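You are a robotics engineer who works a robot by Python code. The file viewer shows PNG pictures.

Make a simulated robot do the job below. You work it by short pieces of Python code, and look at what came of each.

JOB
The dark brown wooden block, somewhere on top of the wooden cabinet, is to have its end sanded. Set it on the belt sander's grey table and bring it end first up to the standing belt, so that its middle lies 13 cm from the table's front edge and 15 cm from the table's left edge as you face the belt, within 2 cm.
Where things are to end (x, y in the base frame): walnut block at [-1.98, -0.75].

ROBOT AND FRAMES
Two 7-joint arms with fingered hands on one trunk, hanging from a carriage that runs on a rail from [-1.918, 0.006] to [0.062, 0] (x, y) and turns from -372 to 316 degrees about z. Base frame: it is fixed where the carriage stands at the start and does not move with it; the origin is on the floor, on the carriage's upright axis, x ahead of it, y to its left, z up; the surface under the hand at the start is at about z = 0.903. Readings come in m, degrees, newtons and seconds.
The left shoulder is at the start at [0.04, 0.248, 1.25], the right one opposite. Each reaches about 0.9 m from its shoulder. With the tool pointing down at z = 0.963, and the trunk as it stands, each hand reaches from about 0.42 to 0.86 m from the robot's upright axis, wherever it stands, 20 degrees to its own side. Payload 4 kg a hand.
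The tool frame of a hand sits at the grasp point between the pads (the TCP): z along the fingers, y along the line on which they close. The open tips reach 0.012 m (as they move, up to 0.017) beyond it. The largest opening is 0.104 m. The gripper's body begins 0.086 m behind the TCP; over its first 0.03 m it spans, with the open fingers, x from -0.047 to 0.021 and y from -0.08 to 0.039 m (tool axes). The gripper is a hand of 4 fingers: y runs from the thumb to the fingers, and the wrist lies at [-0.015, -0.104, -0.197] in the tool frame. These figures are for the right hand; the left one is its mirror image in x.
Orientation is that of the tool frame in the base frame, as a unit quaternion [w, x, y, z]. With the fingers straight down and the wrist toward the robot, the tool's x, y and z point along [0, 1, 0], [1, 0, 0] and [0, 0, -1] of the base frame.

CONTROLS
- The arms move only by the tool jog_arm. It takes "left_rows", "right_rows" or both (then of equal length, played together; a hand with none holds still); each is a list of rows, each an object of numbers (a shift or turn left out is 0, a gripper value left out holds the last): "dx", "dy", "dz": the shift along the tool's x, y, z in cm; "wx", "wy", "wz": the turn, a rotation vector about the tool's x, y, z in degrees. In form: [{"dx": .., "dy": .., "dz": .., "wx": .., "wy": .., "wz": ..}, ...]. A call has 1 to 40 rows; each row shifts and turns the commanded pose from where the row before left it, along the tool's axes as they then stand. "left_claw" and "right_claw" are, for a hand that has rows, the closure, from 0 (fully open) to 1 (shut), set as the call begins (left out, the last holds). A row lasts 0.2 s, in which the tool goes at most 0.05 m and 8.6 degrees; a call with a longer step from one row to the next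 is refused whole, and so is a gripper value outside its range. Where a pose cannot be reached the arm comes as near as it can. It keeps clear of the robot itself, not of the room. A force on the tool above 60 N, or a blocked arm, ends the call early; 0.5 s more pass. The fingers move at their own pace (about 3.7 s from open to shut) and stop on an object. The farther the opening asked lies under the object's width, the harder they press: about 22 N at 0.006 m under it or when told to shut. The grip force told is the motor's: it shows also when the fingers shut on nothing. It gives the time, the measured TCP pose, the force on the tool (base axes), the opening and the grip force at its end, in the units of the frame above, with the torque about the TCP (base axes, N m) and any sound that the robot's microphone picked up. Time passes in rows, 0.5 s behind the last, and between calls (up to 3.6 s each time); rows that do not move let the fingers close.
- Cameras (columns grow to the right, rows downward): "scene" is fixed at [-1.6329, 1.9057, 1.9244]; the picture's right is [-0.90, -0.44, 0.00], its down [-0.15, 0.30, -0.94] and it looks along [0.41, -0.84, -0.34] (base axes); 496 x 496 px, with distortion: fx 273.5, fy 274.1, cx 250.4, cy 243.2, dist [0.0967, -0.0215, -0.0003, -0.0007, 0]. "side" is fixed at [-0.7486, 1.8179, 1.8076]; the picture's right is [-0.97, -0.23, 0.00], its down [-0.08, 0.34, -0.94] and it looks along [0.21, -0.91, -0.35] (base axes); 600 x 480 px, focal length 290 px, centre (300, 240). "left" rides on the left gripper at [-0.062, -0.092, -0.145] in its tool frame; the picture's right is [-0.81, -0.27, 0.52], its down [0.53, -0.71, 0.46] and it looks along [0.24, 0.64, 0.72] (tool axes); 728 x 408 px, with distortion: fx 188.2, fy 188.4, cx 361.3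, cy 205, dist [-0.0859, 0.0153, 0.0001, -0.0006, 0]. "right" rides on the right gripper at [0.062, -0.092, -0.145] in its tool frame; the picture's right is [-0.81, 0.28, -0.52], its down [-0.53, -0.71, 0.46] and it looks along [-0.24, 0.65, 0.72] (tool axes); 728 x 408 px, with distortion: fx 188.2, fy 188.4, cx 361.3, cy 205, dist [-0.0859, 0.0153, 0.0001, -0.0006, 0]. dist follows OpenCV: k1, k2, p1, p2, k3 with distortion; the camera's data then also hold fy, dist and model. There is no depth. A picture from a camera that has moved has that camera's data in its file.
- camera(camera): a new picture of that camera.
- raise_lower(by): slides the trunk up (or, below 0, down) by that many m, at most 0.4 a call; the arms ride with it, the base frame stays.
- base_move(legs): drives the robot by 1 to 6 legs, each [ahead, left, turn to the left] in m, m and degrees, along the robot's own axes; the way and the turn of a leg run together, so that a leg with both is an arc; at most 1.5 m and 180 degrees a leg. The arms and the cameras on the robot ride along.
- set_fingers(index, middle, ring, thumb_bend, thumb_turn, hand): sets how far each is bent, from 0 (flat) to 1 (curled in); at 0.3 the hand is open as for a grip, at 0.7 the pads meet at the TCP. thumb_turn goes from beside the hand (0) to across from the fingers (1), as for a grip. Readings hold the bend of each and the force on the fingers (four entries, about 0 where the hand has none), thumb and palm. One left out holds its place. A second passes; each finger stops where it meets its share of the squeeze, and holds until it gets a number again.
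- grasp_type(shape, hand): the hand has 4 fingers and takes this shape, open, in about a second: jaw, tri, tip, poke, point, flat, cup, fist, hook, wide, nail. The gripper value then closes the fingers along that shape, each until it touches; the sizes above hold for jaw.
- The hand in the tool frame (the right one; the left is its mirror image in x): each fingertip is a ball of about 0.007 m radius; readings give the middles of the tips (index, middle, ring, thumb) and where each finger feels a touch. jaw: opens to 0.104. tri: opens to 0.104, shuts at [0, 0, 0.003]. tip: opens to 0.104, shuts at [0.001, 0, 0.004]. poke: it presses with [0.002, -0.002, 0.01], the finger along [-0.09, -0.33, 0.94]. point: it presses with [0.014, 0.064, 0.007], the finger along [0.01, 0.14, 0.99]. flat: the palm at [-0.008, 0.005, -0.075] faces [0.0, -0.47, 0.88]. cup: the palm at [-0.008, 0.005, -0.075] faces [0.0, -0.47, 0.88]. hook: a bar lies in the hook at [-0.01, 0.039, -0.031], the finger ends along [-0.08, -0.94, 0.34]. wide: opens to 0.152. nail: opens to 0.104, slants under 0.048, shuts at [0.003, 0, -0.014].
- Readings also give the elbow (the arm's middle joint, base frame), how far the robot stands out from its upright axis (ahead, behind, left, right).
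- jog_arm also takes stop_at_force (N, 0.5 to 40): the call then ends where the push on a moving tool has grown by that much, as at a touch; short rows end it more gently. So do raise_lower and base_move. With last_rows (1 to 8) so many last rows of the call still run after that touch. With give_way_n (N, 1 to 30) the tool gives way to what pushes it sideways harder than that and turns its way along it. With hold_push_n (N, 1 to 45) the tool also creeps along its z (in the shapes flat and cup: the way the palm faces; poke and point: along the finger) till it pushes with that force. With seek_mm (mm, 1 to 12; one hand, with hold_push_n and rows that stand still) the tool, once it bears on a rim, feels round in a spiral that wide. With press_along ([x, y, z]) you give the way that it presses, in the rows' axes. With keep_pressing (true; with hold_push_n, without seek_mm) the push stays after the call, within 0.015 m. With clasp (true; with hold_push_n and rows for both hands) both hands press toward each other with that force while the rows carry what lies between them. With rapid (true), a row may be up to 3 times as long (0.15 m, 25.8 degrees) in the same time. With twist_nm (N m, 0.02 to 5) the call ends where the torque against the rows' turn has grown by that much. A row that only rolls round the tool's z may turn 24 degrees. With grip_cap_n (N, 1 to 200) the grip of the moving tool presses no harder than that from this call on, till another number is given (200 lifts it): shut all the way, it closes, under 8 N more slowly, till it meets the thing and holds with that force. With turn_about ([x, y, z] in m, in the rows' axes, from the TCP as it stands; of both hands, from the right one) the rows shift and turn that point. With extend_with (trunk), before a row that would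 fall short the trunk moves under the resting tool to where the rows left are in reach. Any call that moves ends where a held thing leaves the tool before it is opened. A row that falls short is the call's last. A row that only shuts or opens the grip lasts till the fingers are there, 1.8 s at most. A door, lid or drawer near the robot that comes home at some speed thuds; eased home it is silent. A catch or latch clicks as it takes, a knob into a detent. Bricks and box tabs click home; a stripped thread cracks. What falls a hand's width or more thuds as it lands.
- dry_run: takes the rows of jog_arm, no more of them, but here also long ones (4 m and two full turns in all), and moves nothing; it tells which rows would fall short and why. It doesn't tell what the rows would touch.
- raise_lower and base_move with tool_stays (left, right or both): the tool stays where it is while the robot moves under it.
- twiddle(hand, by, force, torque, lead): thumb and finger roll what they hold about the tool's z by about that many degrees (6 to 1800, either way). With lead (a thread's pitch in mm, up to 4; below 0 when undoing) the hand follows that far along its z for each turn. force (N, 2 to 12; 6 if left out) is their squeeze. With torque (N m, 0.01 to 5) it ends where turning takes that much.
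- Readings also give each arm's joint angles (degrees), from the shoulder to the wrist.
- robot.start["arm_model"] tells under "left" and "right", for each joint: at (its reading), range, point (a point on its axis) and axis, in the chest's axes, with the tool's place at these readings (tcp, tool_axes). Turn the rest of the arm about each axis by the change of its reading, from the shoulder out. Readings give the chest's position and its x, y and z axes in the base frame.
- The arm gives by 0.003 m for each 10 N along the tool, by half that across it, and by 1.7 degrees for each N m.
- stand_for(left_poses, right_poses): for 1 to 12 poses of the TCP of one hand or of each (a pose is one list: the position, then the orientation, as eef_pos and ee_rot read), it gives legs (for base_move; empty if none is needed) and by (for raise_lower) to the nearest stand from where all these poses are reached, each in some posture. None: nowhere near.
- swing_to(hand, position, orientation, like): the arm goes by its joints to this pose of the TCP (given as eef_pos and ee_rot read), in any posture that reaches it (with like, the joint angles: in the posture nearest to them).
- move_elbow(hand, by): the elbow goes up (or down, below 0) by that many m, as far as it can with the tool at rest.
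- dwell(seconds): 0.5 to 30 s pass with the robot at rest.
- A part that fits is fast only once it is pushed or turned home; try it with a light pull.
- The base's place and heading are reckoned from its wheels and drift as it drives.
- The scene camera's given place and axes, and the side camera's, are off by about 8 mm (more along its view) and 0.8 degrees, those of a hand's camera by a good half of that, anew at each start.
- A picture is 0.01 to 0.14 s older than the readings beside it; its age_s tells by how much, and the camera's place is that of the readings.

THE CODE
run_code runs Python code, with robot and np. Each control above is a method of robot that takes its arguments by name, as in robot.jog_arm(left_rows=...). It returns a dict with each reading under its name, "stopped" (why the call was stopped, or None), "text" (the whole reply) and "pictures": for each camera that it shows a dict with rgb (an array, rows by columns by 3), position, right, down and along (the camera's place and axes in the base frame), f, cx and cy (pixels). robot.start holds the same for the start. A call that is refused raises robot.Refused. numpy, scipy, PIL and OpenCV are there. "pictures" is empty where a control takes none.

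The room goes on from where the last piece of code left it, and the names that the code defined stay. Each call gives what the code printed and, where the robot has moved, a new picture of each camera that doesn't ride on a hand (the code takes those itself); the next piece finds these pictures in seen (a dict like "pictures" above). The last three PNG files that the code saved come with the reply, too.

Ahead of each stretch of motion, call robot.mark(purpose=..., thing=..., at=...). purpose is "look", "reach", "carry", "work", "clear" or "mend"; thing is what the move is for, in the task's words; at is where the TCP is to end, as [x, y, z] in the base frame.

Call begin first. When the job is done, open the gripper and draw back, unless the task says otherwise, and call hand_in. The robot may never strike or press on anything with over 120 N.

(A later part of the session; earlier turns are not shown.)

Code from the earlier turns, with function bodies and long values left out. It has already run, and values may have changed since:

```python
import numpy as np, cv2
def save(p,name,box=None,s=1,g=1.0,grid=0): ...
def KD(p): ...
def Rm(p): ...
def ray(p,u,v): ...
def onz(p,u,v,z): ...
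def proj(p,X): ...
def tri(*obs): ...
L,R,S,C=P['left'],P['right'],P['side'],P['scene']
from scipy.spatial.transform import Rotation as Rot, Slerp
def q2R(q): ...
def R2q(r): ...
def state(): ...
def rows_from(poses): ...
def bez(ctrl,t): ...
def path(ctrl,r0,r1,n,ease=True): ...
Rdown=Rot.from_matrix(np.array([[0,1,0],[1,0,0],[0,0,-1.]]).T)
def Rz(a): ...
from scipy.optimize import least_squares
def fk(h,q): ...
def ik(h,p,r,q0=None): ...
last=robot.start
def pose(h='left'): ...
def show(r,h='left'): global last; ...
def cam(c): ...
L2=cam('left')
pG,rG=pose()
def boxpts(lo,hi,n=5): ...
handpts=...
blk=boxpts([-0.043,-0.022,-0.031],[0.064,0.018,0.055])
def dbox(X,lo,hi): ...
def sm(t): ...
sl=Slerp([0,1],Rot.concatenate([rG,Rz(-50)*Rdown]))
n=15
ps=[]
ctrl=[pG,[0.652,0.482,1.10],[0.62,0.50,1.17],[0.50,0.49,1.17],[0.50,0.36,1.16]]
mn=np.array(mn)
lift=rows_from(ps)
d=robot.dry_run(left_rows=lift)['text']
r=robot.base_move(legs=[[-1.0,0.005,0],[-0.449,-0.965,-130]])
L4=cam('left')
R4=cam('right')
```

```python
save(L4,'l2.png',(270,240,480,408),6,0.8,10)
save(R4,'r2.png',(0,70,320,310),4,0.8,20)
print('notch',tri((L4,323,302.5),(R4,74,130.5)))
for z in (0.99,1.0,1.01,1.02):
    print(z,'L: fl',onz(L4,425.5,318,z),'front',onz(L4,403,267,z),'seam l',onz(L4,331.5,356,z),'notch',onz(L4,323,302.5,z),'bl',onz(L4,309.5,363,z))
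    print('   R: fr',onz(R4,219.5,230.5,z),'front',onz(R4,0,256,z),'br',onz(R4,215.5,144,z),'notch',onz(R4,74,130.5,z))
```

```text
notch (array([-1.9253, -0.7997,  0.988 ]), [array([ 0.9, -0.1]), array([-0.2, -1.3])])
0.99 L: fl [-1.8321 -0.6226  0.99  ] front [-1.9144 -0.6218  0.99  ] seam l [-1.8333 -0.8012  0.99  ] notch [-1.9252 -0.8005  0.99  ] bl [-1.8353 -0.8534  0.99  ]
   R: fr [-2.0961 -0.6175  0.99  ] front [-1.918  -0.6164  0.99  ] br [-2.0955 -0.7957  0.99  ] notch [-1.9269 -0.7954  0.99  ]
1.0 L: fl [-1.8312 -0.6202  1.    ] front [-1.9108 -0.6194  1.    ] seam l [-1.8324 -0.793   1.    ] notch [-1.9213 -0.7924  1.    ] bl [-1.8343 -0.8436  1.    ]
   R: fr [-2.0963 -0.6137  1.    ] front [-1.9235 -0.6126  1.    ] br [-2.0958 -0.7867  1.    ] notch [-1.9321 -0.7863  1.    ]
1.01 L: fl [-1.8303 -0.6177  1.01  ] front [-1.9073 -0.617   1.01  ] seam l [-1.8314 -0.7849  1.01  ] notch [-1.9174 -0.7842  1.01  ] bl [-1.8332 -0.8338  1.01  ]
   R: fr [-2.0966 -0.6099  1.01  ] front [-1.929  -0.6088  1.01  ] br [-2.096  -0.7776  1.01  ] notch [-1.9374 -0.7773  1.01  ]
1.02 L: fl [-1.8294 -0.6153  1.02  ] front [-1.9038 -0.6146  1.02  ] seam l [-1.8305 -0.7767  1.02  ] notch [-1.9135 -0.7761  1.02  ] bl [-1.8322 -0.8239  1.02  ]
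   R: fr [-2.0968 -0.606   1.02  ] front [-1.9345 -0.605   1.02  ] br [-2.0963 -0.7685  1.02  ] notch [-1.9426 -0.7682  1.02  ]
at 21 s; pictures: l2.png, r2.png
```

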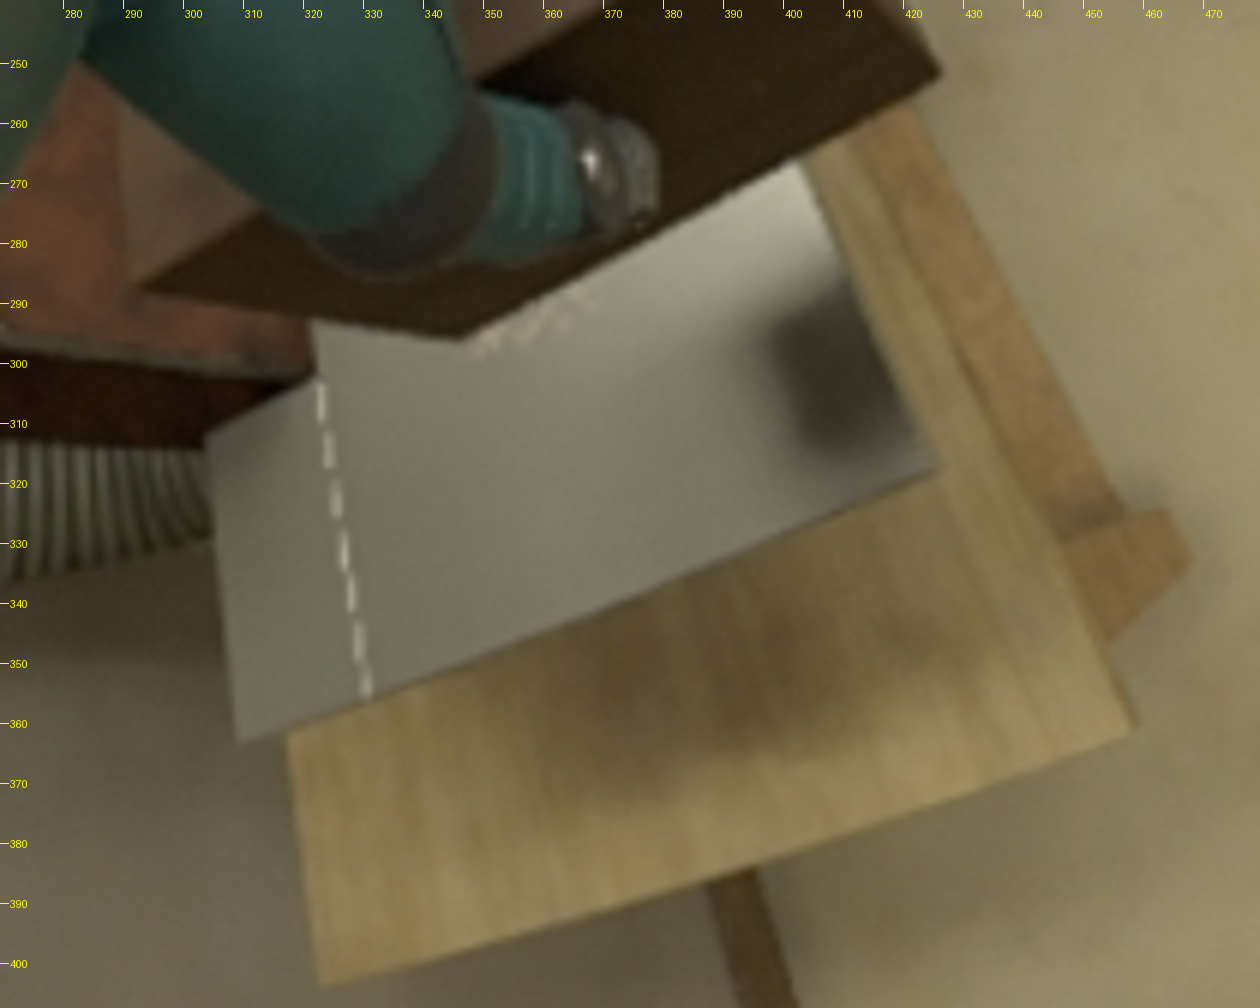

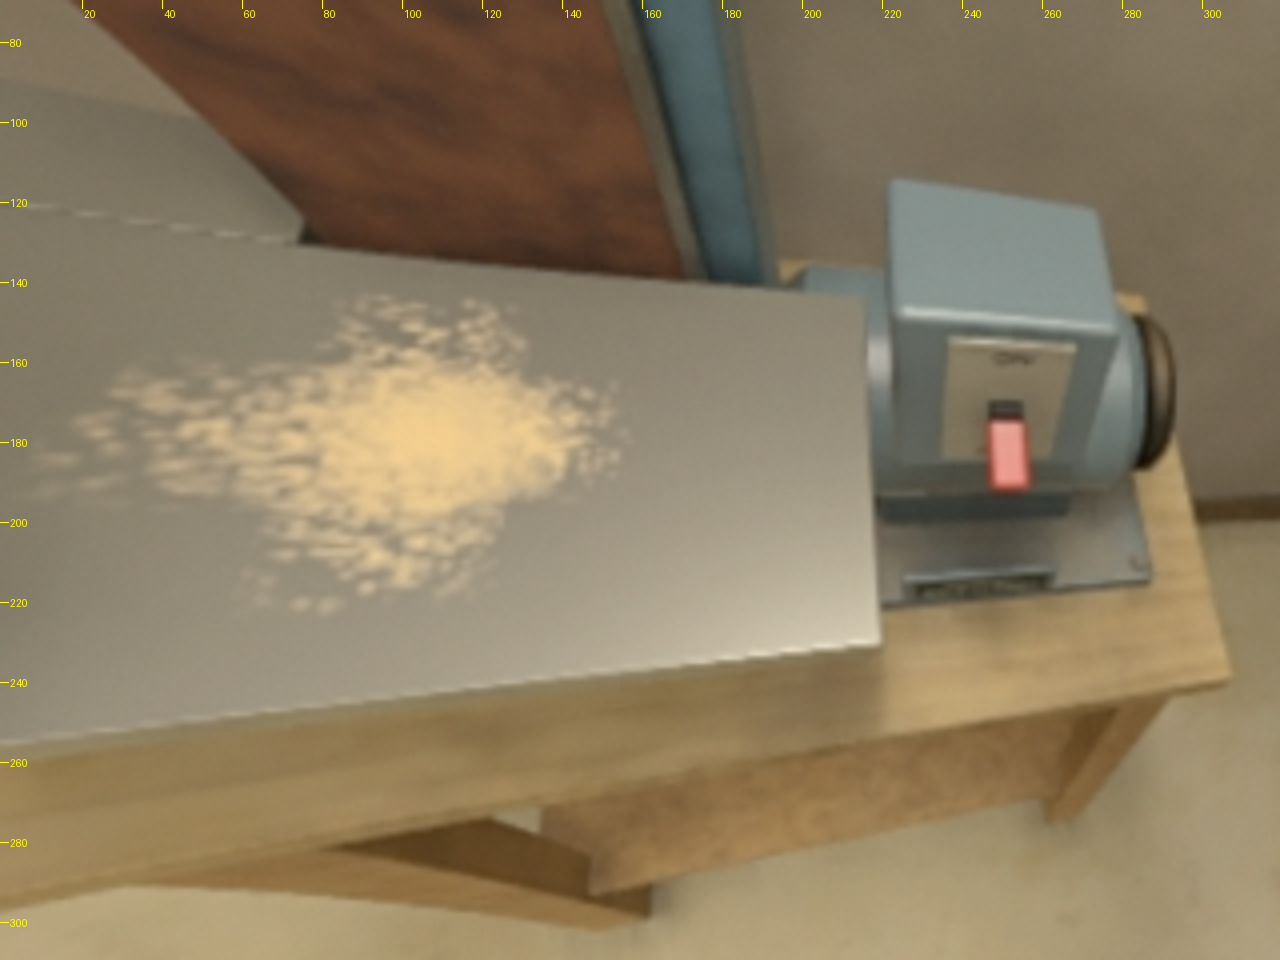

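```python
p0,r0=pose()
RS=Rz(177.9)*Rdown
T=np.array([-1.985,-0.7145,1.054])
rows=path([p0,[-1.975,-0.685,1.15],[-1.985,-0.712,1.10],T],r0,RS,11)
d=robot.dry_run(left_rows=rows+[{'dz':1.2},{'dx':2.6}])['text'];print(d)
if 'every row is in reach' in d:
    robot.mark(purpose='carry',thing='dark brown wooden block',at=[-1.985,-0.7145,1.042])
    show(robot.jog_arm(left_rows=rows))
    L5=cam('left');R5=cam('right')
    save(L5,'l.png',None,2,0.7);save(R5,'r.png',(0,0,364,300),3,0.7,20)
```

```text
every row is in reach
left fingertips at the last pose, as now bent (base frame): [[-2.006, -0.734, 1.038], [-2.007, -0.75, 1.038], [-2.008, -0.768, 1.043], [-1.958, -0.742, 1.039]]
stopped None
t 23.9
left_eef_pos [-1.9853, -0.7151, 1.0532]
left_ee_rot [0.001, -0.693, 0.721, 0.003]
left_force [0.0, -0.6, -2.0]
left_ft_torque [0.04, -0.03, 0.0]
left_finger_gap 0.0282
left_finger_force 21.9
left_finger forces [12.4, 7.4, 2.7, 0.0, 22.4, 0.0]
left_fingertips [[-0.0059, 0.0203, 0.0034], [0.0102, 0.0205, 0.0041], [0.0273, 0.0209, 0.0012], [0.0013, -0.029, 0.0032]]
left_joint angles [-62.4, 128.4, 44.9, 71.8, 145.6, -49.9, -56.7]
left_elbow [-1.6317, -0.4941, 1.3308]
robot x, y, heading [-1.8459, 0.0051, -130.5]
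chest position [-1.8467, 0.004, 1.25]
stands out [0.709, 0.094, 0.567, 0.326]
{'left_touch': [[-0.006, 0.0159, 0.004], [0.0098, 0.016, 0.0043], [0.0277, 0.016, 0.0006], [0.0005, -0.024, 0.0031]], "left joints allow a turn about the tool's z of": [20.0, -40.0]}
at 24 s; pictures: scene, side, l.png, r.png
```

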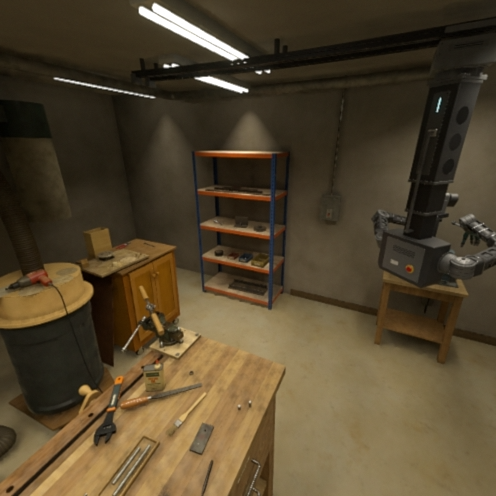

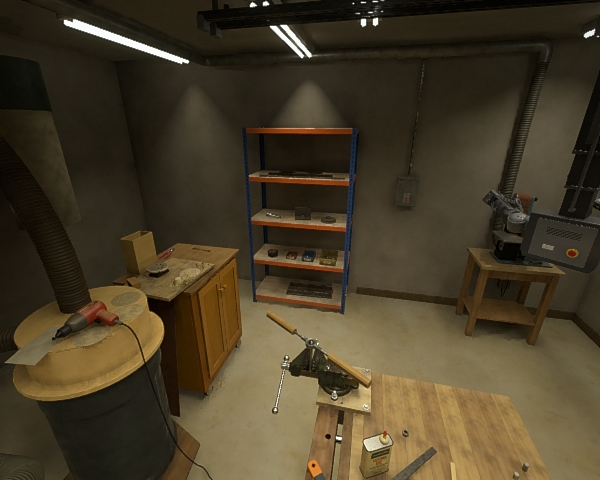

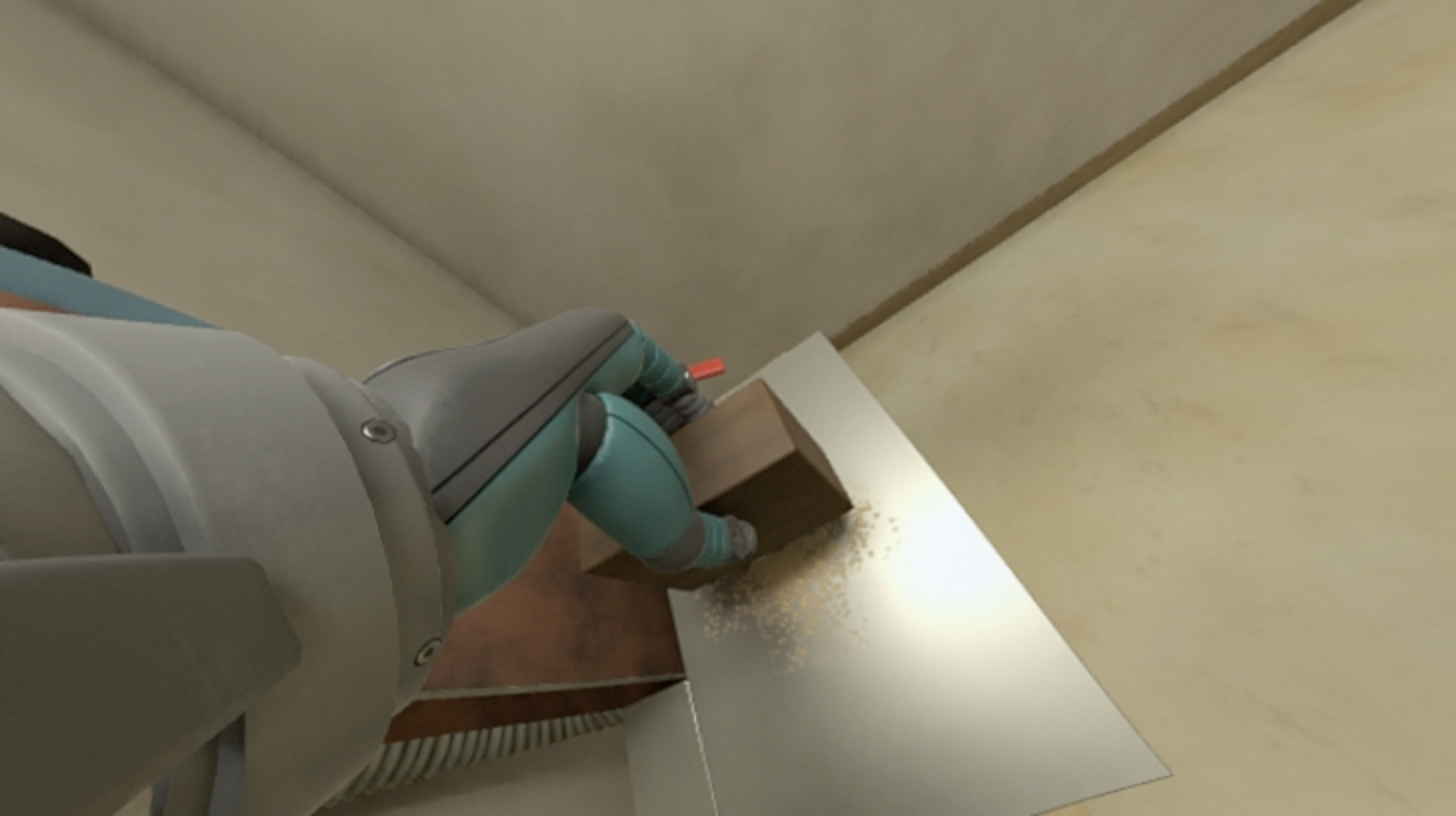

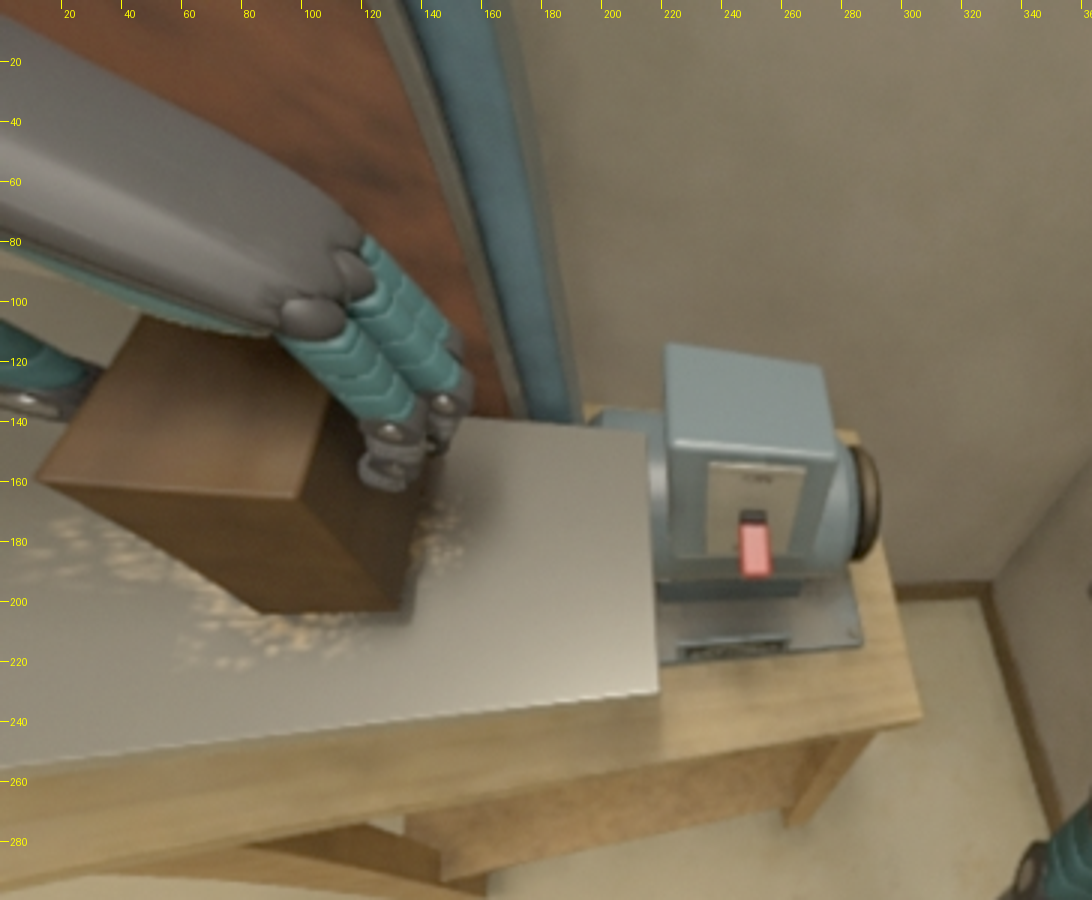

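```python
print('fl',tri((L4,425.5,318),(L5,585,387)))
print('notch',tri((L4,323,302.5),(L5,343.5,340)))
print('fr',tri((R5,219.5,230.5),(L5,409.5,165.5)))
z=0.988
print(onz(L5,585,387,z),onz(L5,409.5,165.5,z),onz(L5,343.5,340,z),onz(L5,333.5,294,z),onz(L5,358,407,z))
p5,r5=pose()
for n,a,b in [('nrt',(398.3,224.3),(11.5,159.5)),('frt',(380.5,189),(98,165.5)),('nrb',(426,254),(87,203.5))]:
    X=tri((L5,*a),(R5,*b)); print(n,X,r5.inv().apply(X[0]-p5))
dims=np.array([0.1063,0.039,0.083])
mod=np.array([[-1,-1,-1],[-1,1,-1],[1,-1,-1],[-1,-1,1],[1,-1,1]])*dims/2
def fitblk(pic,uv,p,r):
    f=lambda x:(proj(pic,p+r.apply(x[:3]+Rot.from_rotvec(x[3:]).apply(mod)))-np.array(uv)).ravel()
    s=least_squares(f,[0.01,0,0.01,0,0,0]); return s.x[:3],np.degrees(s.x[3:]),np.abs(s.fun).max()
print(fitblk(L2,[(397.5,220),(378.5,186.5),(292,287.5),(426,250),(347,296.5)],pG,rG))
print(fitblk(L5,[(398.3,224.3),(380.5,189),(291,286),(426,254),(345,294.5)],p5,r5))
save(L5,'l2.png',(270,170,440,310),7,0.6,10)
```

```text
fl (array([-1.8324, -0.6256,  0.9803]), [array([-0.2,  0.6]), array([-0.2, -1.6])])
notch (array([-1.9255, -0.8021,  0.989 ]), [array([-0.3,  0.2]), array([ 0.4, -0.4])])
fr (array([-2.0972, -0.6223,  0.981 ]), [array([ 0.5, -1. ]), array([ 1.2, -0.1])])
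[-1.8338 -0.6272  0.988 ] [-2.0919 -0.6247  0.988 ] [-1.9254 -0.8034  0.988 ] [-1.9802 -0.8028  0.988 ] [-1.8649 -0.8047  0.988 ]
nrt (array([-1.9584, -0.6691,  1.0846]), [array([ 2.5, -0. ]), array([ 2.2, -1.6])]) [-0.0472 -0.0249 -0.0312]
frt (array([-1.9964, -0.6679,  1.0843]), [array([ 1.4, -0. ]), array([ 0.6, -1. ])]) [-0.0469  0.013  -0.0308]
nrb (array([-1.9596, -0.6694,  1.0025]), [array([2.2, 0.1]), array([ 1.6, -1.5])]) [-0.0464 -0.024   0.0509]
(array([ 0.0112, -0.0022,  0.0113]), array([-0.9375,  0.5616, -2.4768]), np.float64(0.8569311940054831))
(array([ 0.0085, -0.0028,  0.011 ]), array([-1.0682,  1.0672,  0.1763]), np.float64(0.6876930952578562))
at 24 s; pictures: l2.png
```

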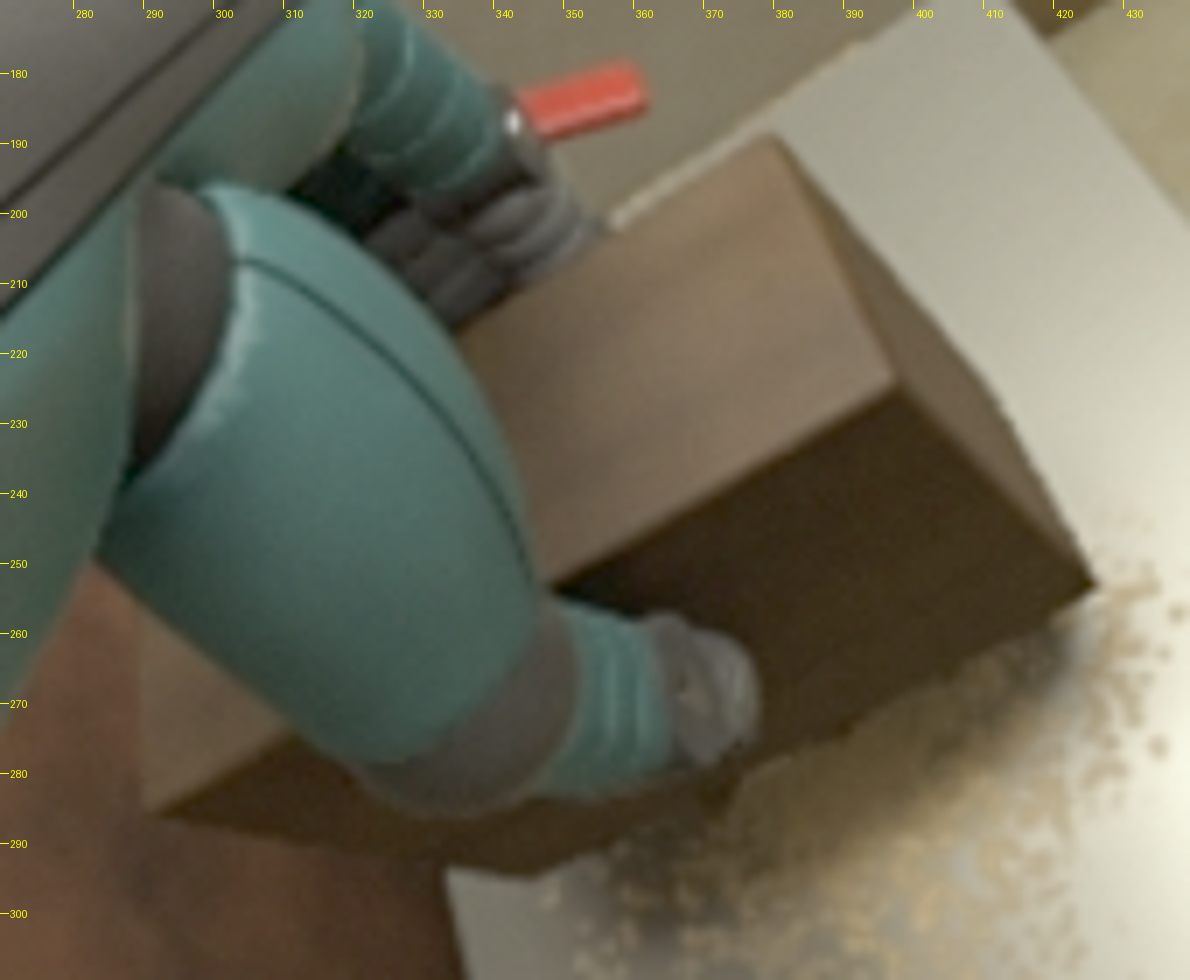

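```python
robot.mark(purpose='carry',thing='dark brown wooden block',at=[-1.985,-0.715,1.038])
rows=[{'dz':0.3,'wz':-0.55} for _ in range(3)]+[{'dz':0.12} for _ in range(13)]
show(robot.jog_arm(left_rows=rows,stop_at_force=1.8))
L6=cam('left');R6=cam('right')
save(L6,'l.png',(250,140,620,408),3,0.7,20);save(R6,'r.png',(0,0,364,300),3,0.7,20)
```

```text
stopped stopped in row 13 (left hand): the force on the tool changed by as much as was asked; the commanded pose now lies on the row's line, as far along as the tool got
t 27.1
left_eef_pos [-1.9865, -0.7147, 1.0359]
left_ee_rot [-0.001, -0.703, 0.711, -0.002]
left_force [-0.6, 0.6, -0.9]
left_ft_torque [-0.01, 0.03, 0.01]
left_finger_gap 0.0282
left_finger_force 22.1
left_finger forces [12.9, 6.8, 2.2, 0.0, 21.8, 0.0]
left_fingertips [[-0.0059, 0.0203, 0.0034], [0.0103, 0.02, 0.0029], [0.0267, 0.0199, -0.0002], [0.0001, -0.0291, 0.0034]]
left_joint angles [-63.6, 128.2, 44.2, 73.1, 144.7, -46.7, -55.7]
left_elbow [-1.6354, -0.4971, 1.3275]
robot x, y, heading [-1.8459, 0.0051, -130.5]
chest position [-1.8467, 0.004, 1.25]
stands out [0.709, 0.094, 0.568, 0.326]
{'left_touch': [[-0.0054, 0.0161, 0.0042], [0.01, 0.0163, 0.0044], [0.0268, 0.0156, -0.0005], [-0.0001, -0.0249, 0.0037]], "left joints allow a turn about the tool's z of": [20.0, -40.0], 'stopped in row 13 (left hand)': "the force on the tool changed by as much as was asked; the commanded pose now lies on the row's line, as far along as the tool got"}
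at 27 s; pictures: scene, side, l.png, r.png
```

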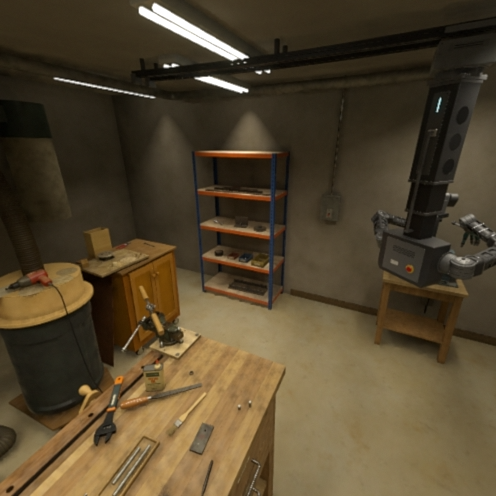

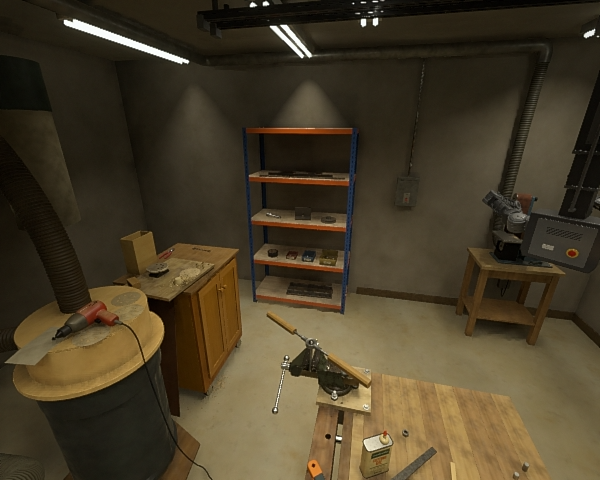

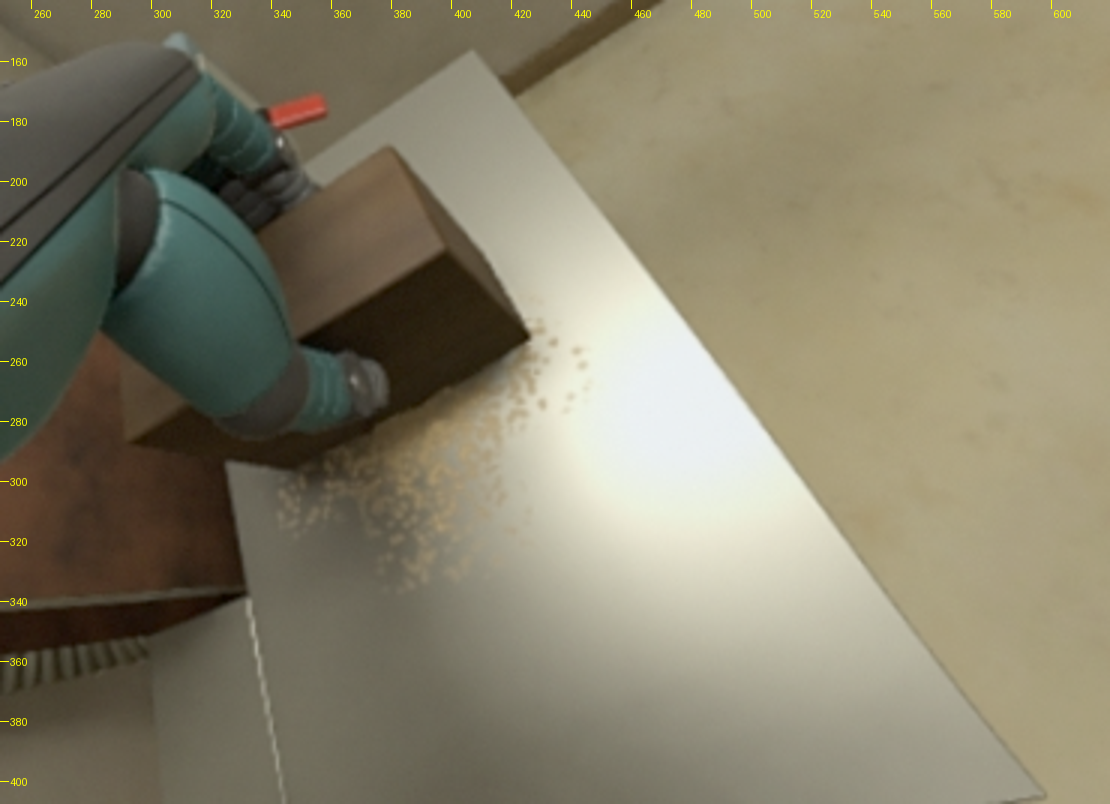

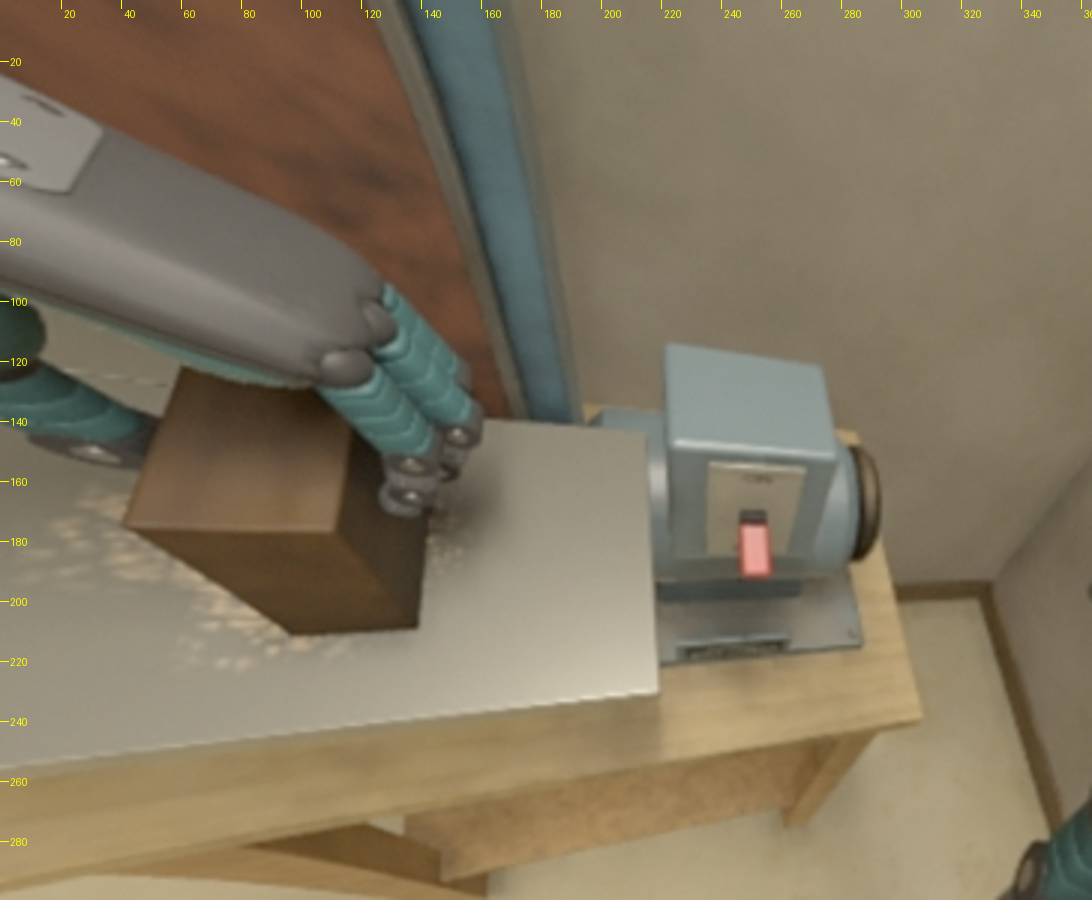

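```python
z=0.983
def measure(pic,fl,fr,nrb,nlb,back):
    fl,fr,a,b,k=[onz(pic,*u,z) for u in (fl,fr,nrb,nlb,back)]
    ex=(fr-fl)/np.linalg.norm(fr-fl); ey=np.array([-ex[1],ex[0],0])
    T=lambda X:np.array([(X-fl)@ex,(X-fl)@ey])
    print('fl',fl,'fr',fr,'ey',ey); print('corners',T(a),T(b),'back edge',T(k))
    print('middle from left, front:',(T(a)+T(b))/2+[0.0195,0],'world',(a+b)/2+0.0195*ex)
measure(L6,(598.5,404.5),(407,156),(426,252.5),(346,295.5),(324.5,293))
print(onz(R6,96.5,211,z),onz(R6,138.5,209,z),onz(R6,219.5,230.5,z),onz(R6,100,244.5,z),onz(R6,162,139,z))
```

```text
fl [-1.833  -0.6255  0.983 ] fr [-2.0985 -0.6236  0.983 ] ey [-0.0072 -1.      0.    ]
corners [0.1301 0.0452] [0.1294 0.1515] back edge [0.1448 0.182 ]
middle from left, front: [0.1493 0.0983] world [-1.983  -0.7228  0.983 ]
[-1.9588 -0.6663  0.983 ] [-1.9973 -0.6662  0.983 ] [-2.0964 -0.6199  0.983 ] [-1.9671 -0.6183  0.983 ] [-2.0153 -0.8028  0.983 ]
at 27 s; pictures: none, as the robot has not moved
```

```python
robot.mark(purpose='carry',thing='dark brown wooden block',at=[-1.9865,-0.747,1.036])
rows=[{'dx':d} for d in [0.3,0.5,0.5,0.5,0.45,0.35,0.25,0.15]+[0.12]*7]
print(robot.dry_run(left_rows=rows)['text'])
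show(robot.jog_arm(left_rows=rows,stop_at_force=3.0))
L7=cam('left');R7=cam('right')
save(L7,'l.png',(250,120,680,408),3,0.7,20);save(R7,'r.png',(0,0,364,300),3,0.7,20)
```

```text
every row is in reach
left fingertips at the last pose, as now bent (base frame): [[-2.006, -0.747, 1.032], [-2.006, -0.763, 1.032], [-2.006, -0.78, 1.036], [-1.957, -0.754, 1.033]]
stopped stopped in row 14 (left hand): the force on the tool changed by as much as was asked; the commanded pose now lies on the row's line, as far along as the tool got
t 30.4
left_eef_pos [-1.9863, -0.7483, 1.036]
left_ee_rot [-0.001, -0.703, 0.711, -0.002]
left_force [0.0, 1.2, -1.7]
left_ft_torque [0.02, 0.03, -0.07]
left_finger_gap 0.0282
left_finger_force 21.8
left_finger forces [12.7, 6.9, 2.2, 0.1, 21.8, 0.1]
left_fingertips [[-0.0059, 0.0203, 0.0034], [0.0103, 0.02, 0.0029], [0.0267, 0.0199, -0.0002], [-0.0011, -0.0288, 0.0035]]
left_joint angles [-66.6, 133.5, 42.1, 61.8, 153.9, -50.5, -63.5]
left_elbow [-1.6639, -0.5033, 1.3232]
robot x, y, heading [-1.8459, 0.0051, -130.5]
chest position [-1.8467, 0.0041, 1.2502]
stands out [0.727, 0.094, 0.551, 0.326]
{'left_touch': [[-0.0069, 0.0154, 0.0041], [0.0098, 0.0152, 0.0042], [0.0265, 0.0147, 0.0001], [-0.001, -0.0239, 0.0025]], "left joints allow a turn about the tool's z of": [0.0, -40.0], 'stopped in row 14 (left hand)': "the force on the tool changed by as much as was asked; the commanded pose now lies on the row's line, as far along as the tool got"}
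at 30 s; pictures: scene, side, l.png, r.png
```

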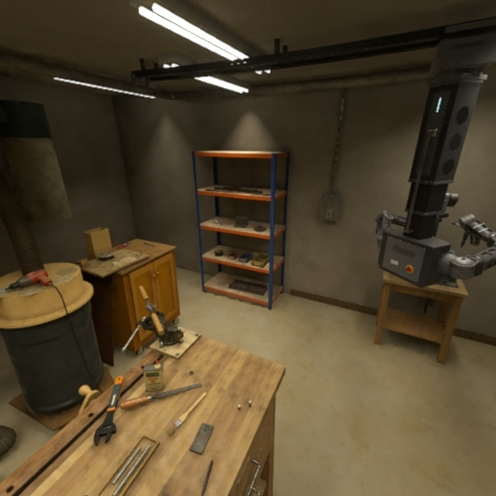

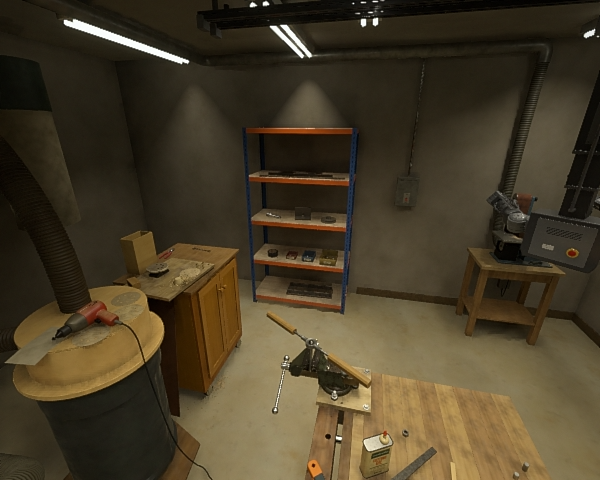

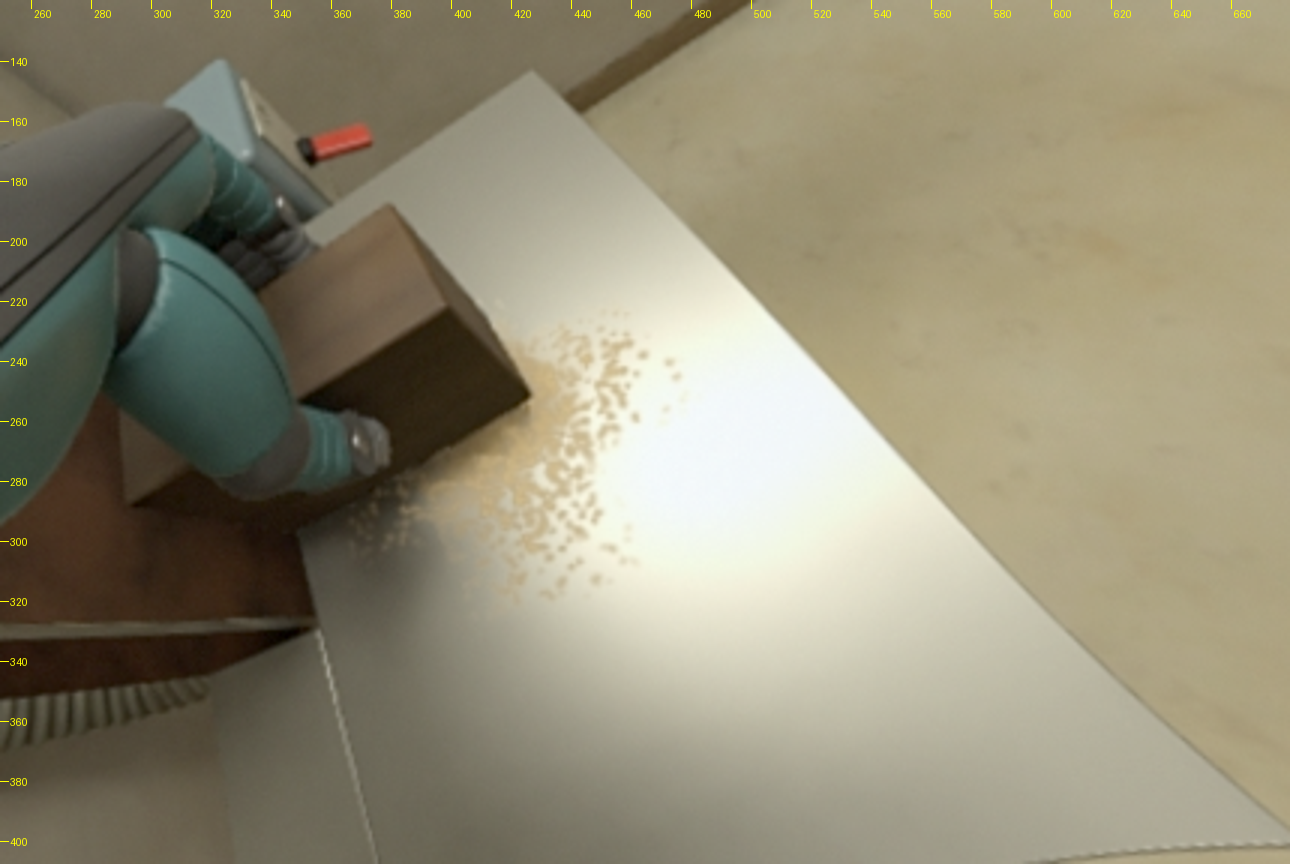

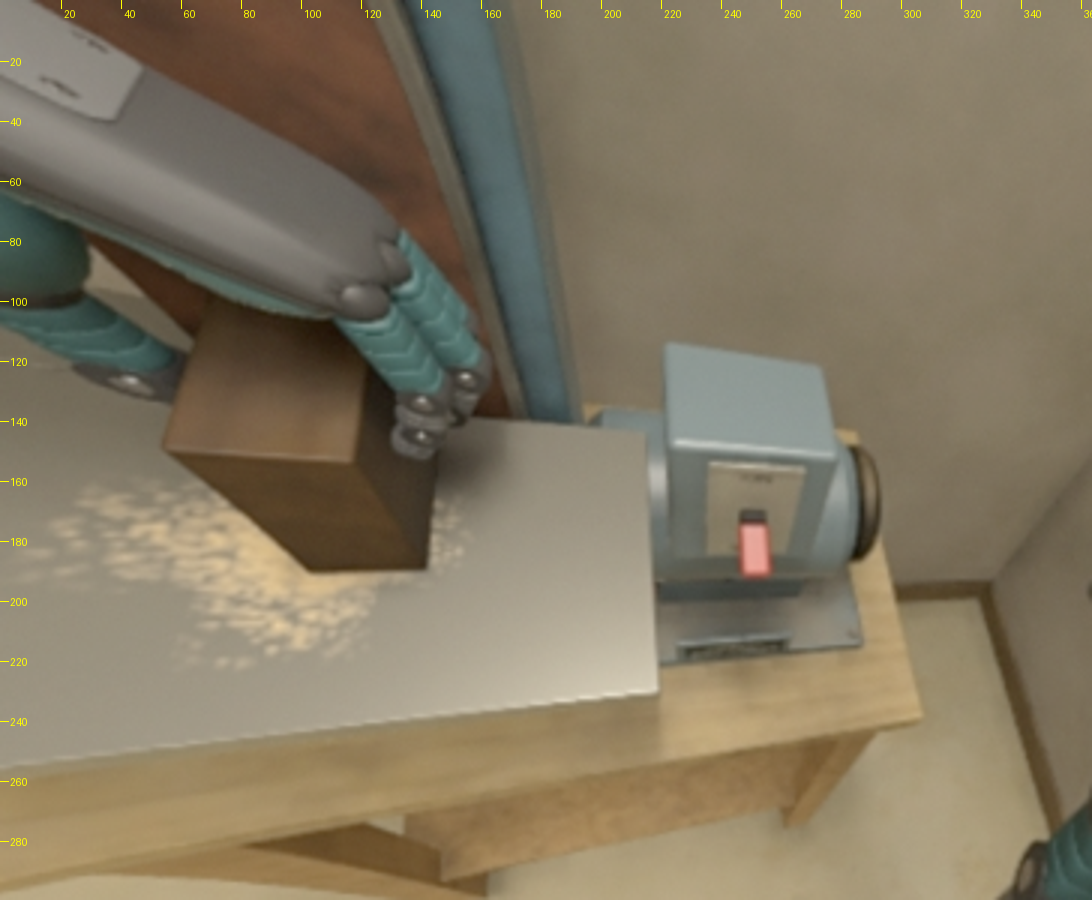

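```python
p0,r0=pose()
E=np.array([-1.95,-0.60,1.17])
rows=path([p0,p0+[0,0.012,0.08],[-1.98,-0.68,1.17],E],r0,r0,10)
d=robot.dry_run(left_rows=rows)['text'];print(d)
robot.mark(purpose='clear',thing='dark brown wooden block',at=E.tolist())
show(robot.jog_arm(left_rows=[{}],left_claw=0.25))
if last['left_finger_gap']>0.065 and 'every row is in reach' in d:
    show(robot.jog_arm(left_rows=rows))
L8=cam('left');R8=cam('right')
save(L8,'l.png',(250,200,520,408),4,0.7,20);save(R8,'r.png',(0,60,300,280),4,0.7,20)
```

```text
every row is in reach
left fingertips at the last pose, as now bent (base frame): [[-1.97, -0.595, 1.167], [-1.97, -0.611, 1.167], [-1.97, -0.628, 1.17], [-1.921, -0.601, 1.167]]
stopped None
t 31.7
left_eef_pos [-1.9861, -0.7484, 1.0352]
left_ee_rot [-0.001, -0.703, 0.711, -0.002]
left_force [-0.7, 1.0, 0.4]
left_ft_torque [-0.02, -0.02, 0.01]
left_finger_gap 0.079
left_finger_force 0.0
left_finger forces [0.1, 0.0, 0.0, 0.0, 0.0, 0.0]
left_fingertips [[-0.0065, 0.0464, 0.0042], [0.0112, 0.0451, 0.0039], [0.0278, 0.0466, 0.0001], [-0.0001, -0.0468, 0.0028]]
left_joint angles [-66.7, 133.6, 42.2, 61.5, 154.0, -50.6, -63.6]
left_elbow [-1.6682, -0.502, 1.3229]
robot x, y, heading [-1.8459, 0.0051, -130.5]
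chest position [-1.8467, 0.0038, 1.2502]
stands out [0.736, 0.094, 0.551, 0.326]
{'left_mean force': [0.19, 0.54, -0.18], 'right_mean force': [0.17, -0.24, -0.03], "left joints allow a turn about the tool's z of": [0.0, -40.0]}
stopped None
t 34.1
left_eef_pos [-1.9499, -0.6008, 1.1701]
left_ee_rot [-0.001, -0.703, 0.711, 0.002]
left_force [-0.4, 0.2, -0.4]
left_ft_torque [0.0, -0.02, 0.03]
left_finger_gap 0.0789
left_finger_force 0.1
left_finger forces [0.1, 0.0, 0.0, 0.0, 0.1, 0.1]
left_fingertips [[-0.0065, 0.0464, 0.0042], [0.0114, 0.0465, 0.0045], [0.0278, 0.0468, 0.0005], [-0.0001, -0.0468, 0.0028]]
left_joint angles [-27.4, 118.3, 30.2, 101.8, 133.8, -52.1, -33.1]
left_elbow [-1.5391, -0.4433, 1.3887]
robot x, y, heading [-1.8459, 0.0051, -130.5]
chest position [-1.8468, 0.0038, 1.2501]
stands out [0.71, 0.094, 0.606, 0.326]
{"left joints allow a turn about the tool's z of": [110.0, -170.0]}
at 34 s; pictures: scene, side, l.png, r.png
```

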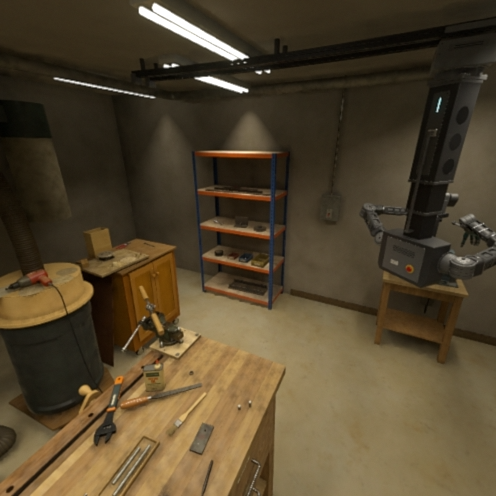

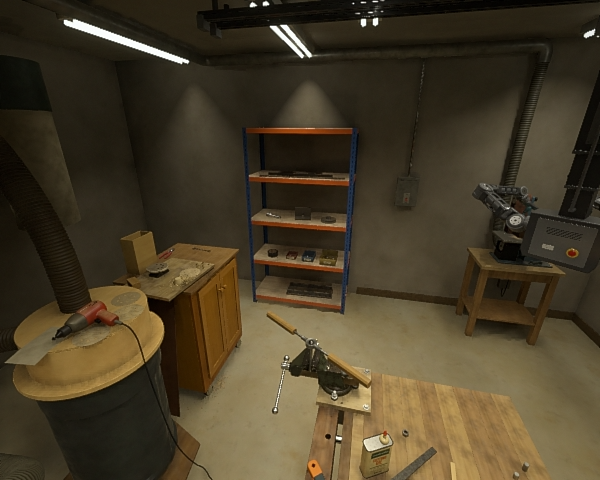

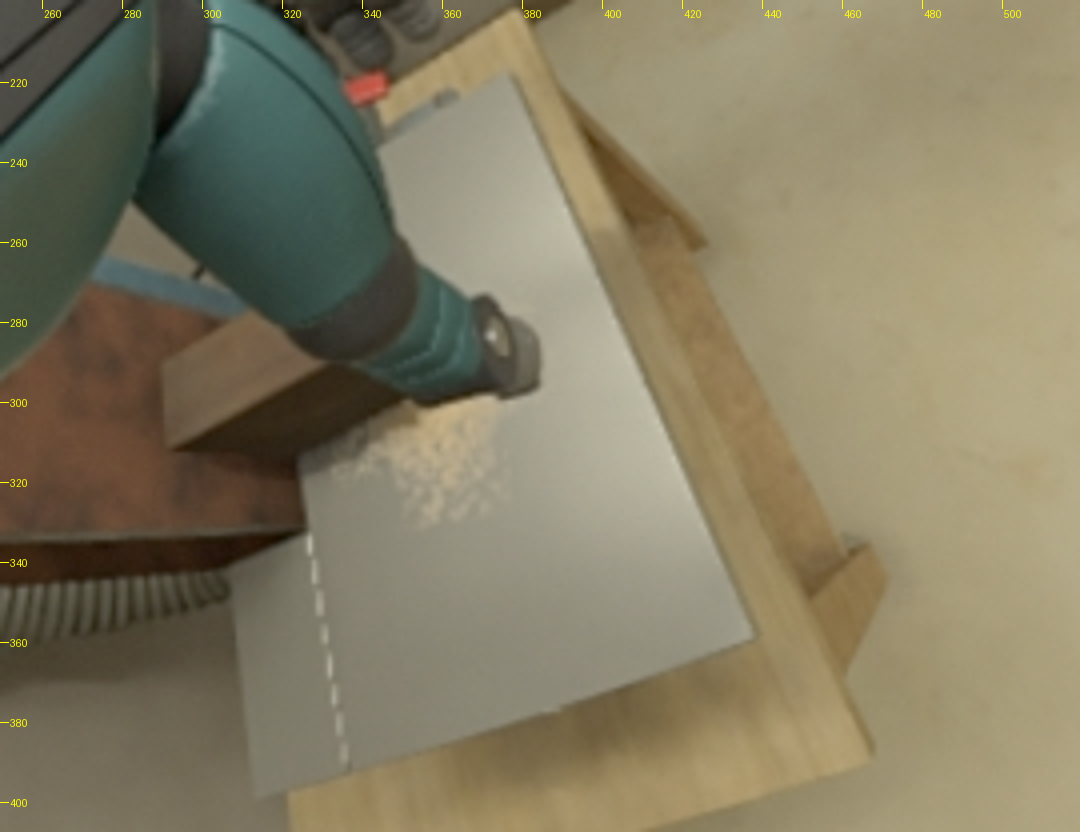

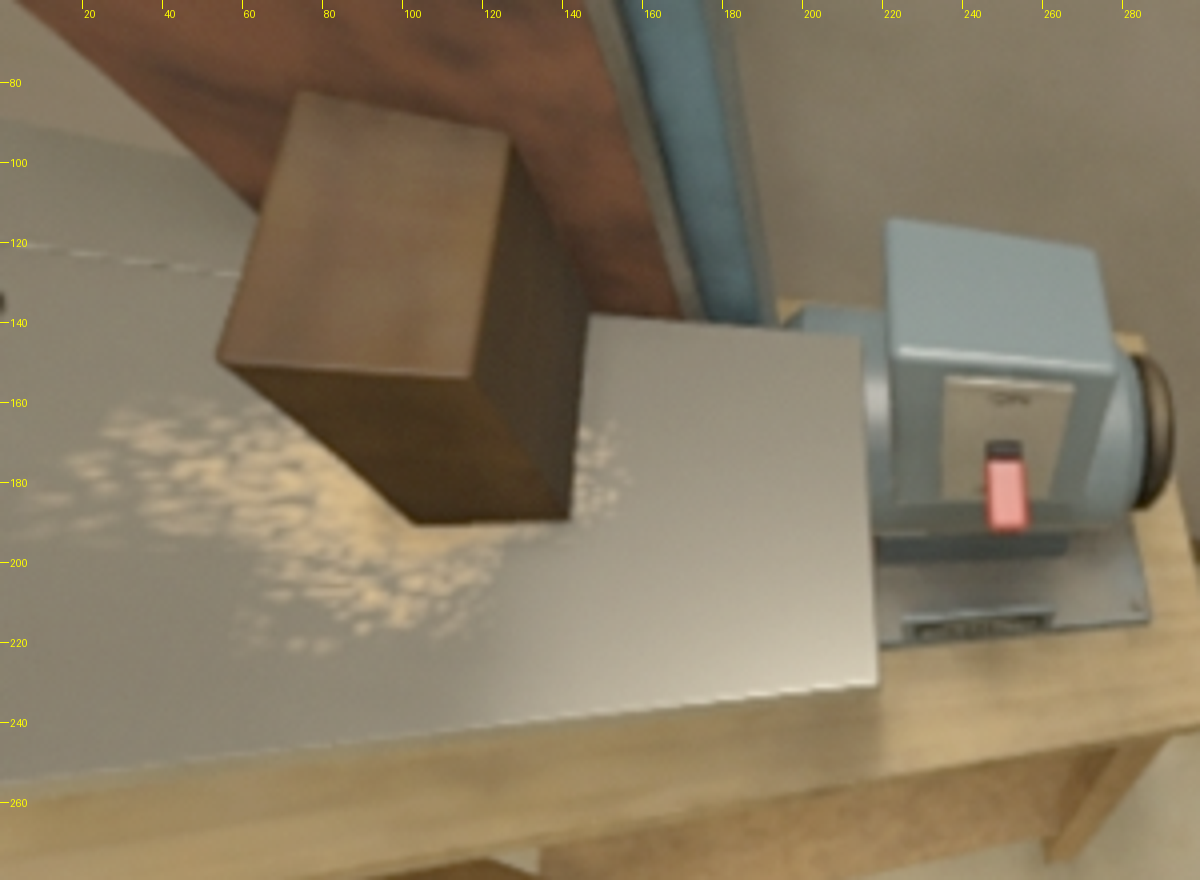

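```python
z=0.983
fl=onz(L8,438,358.5,z); c=onz(L8,322.5,313.5,z); print('left cam: from left',fl[0]-c[0]+0.0195,'from front',fl[1]-c[1]-0.053)
top=np.array([onz(R8,*u,z+0.083) for u in [(53.5,149),(117,153.5),(127.5,93),(74.5,82)]]); print(top,top.mean(0),'from front',onz(R8,100,244.5,z)[1]-top.mean(0)[1])
a=save(S,'a.png',(105,220,245,310),5,0.6);b=save(seen['side'],'b.png',(105,220,245,310),5,0.6)
```

```text
left cam: from left 0.15102520773912445 from front 0.13283018805636576
[[-1.9593 -0.6988  1.066 ]
 [-1.998  -0.6992  1.066 ]
 [-1.9954 -0.8059  1.066 ]
 [-1.9565 -0.8051  1.066 ]] [-1.9773 -0.7522  1.066 ] from front 0.1330858028752796
at 34 s; pictures: a.png, b.png
```

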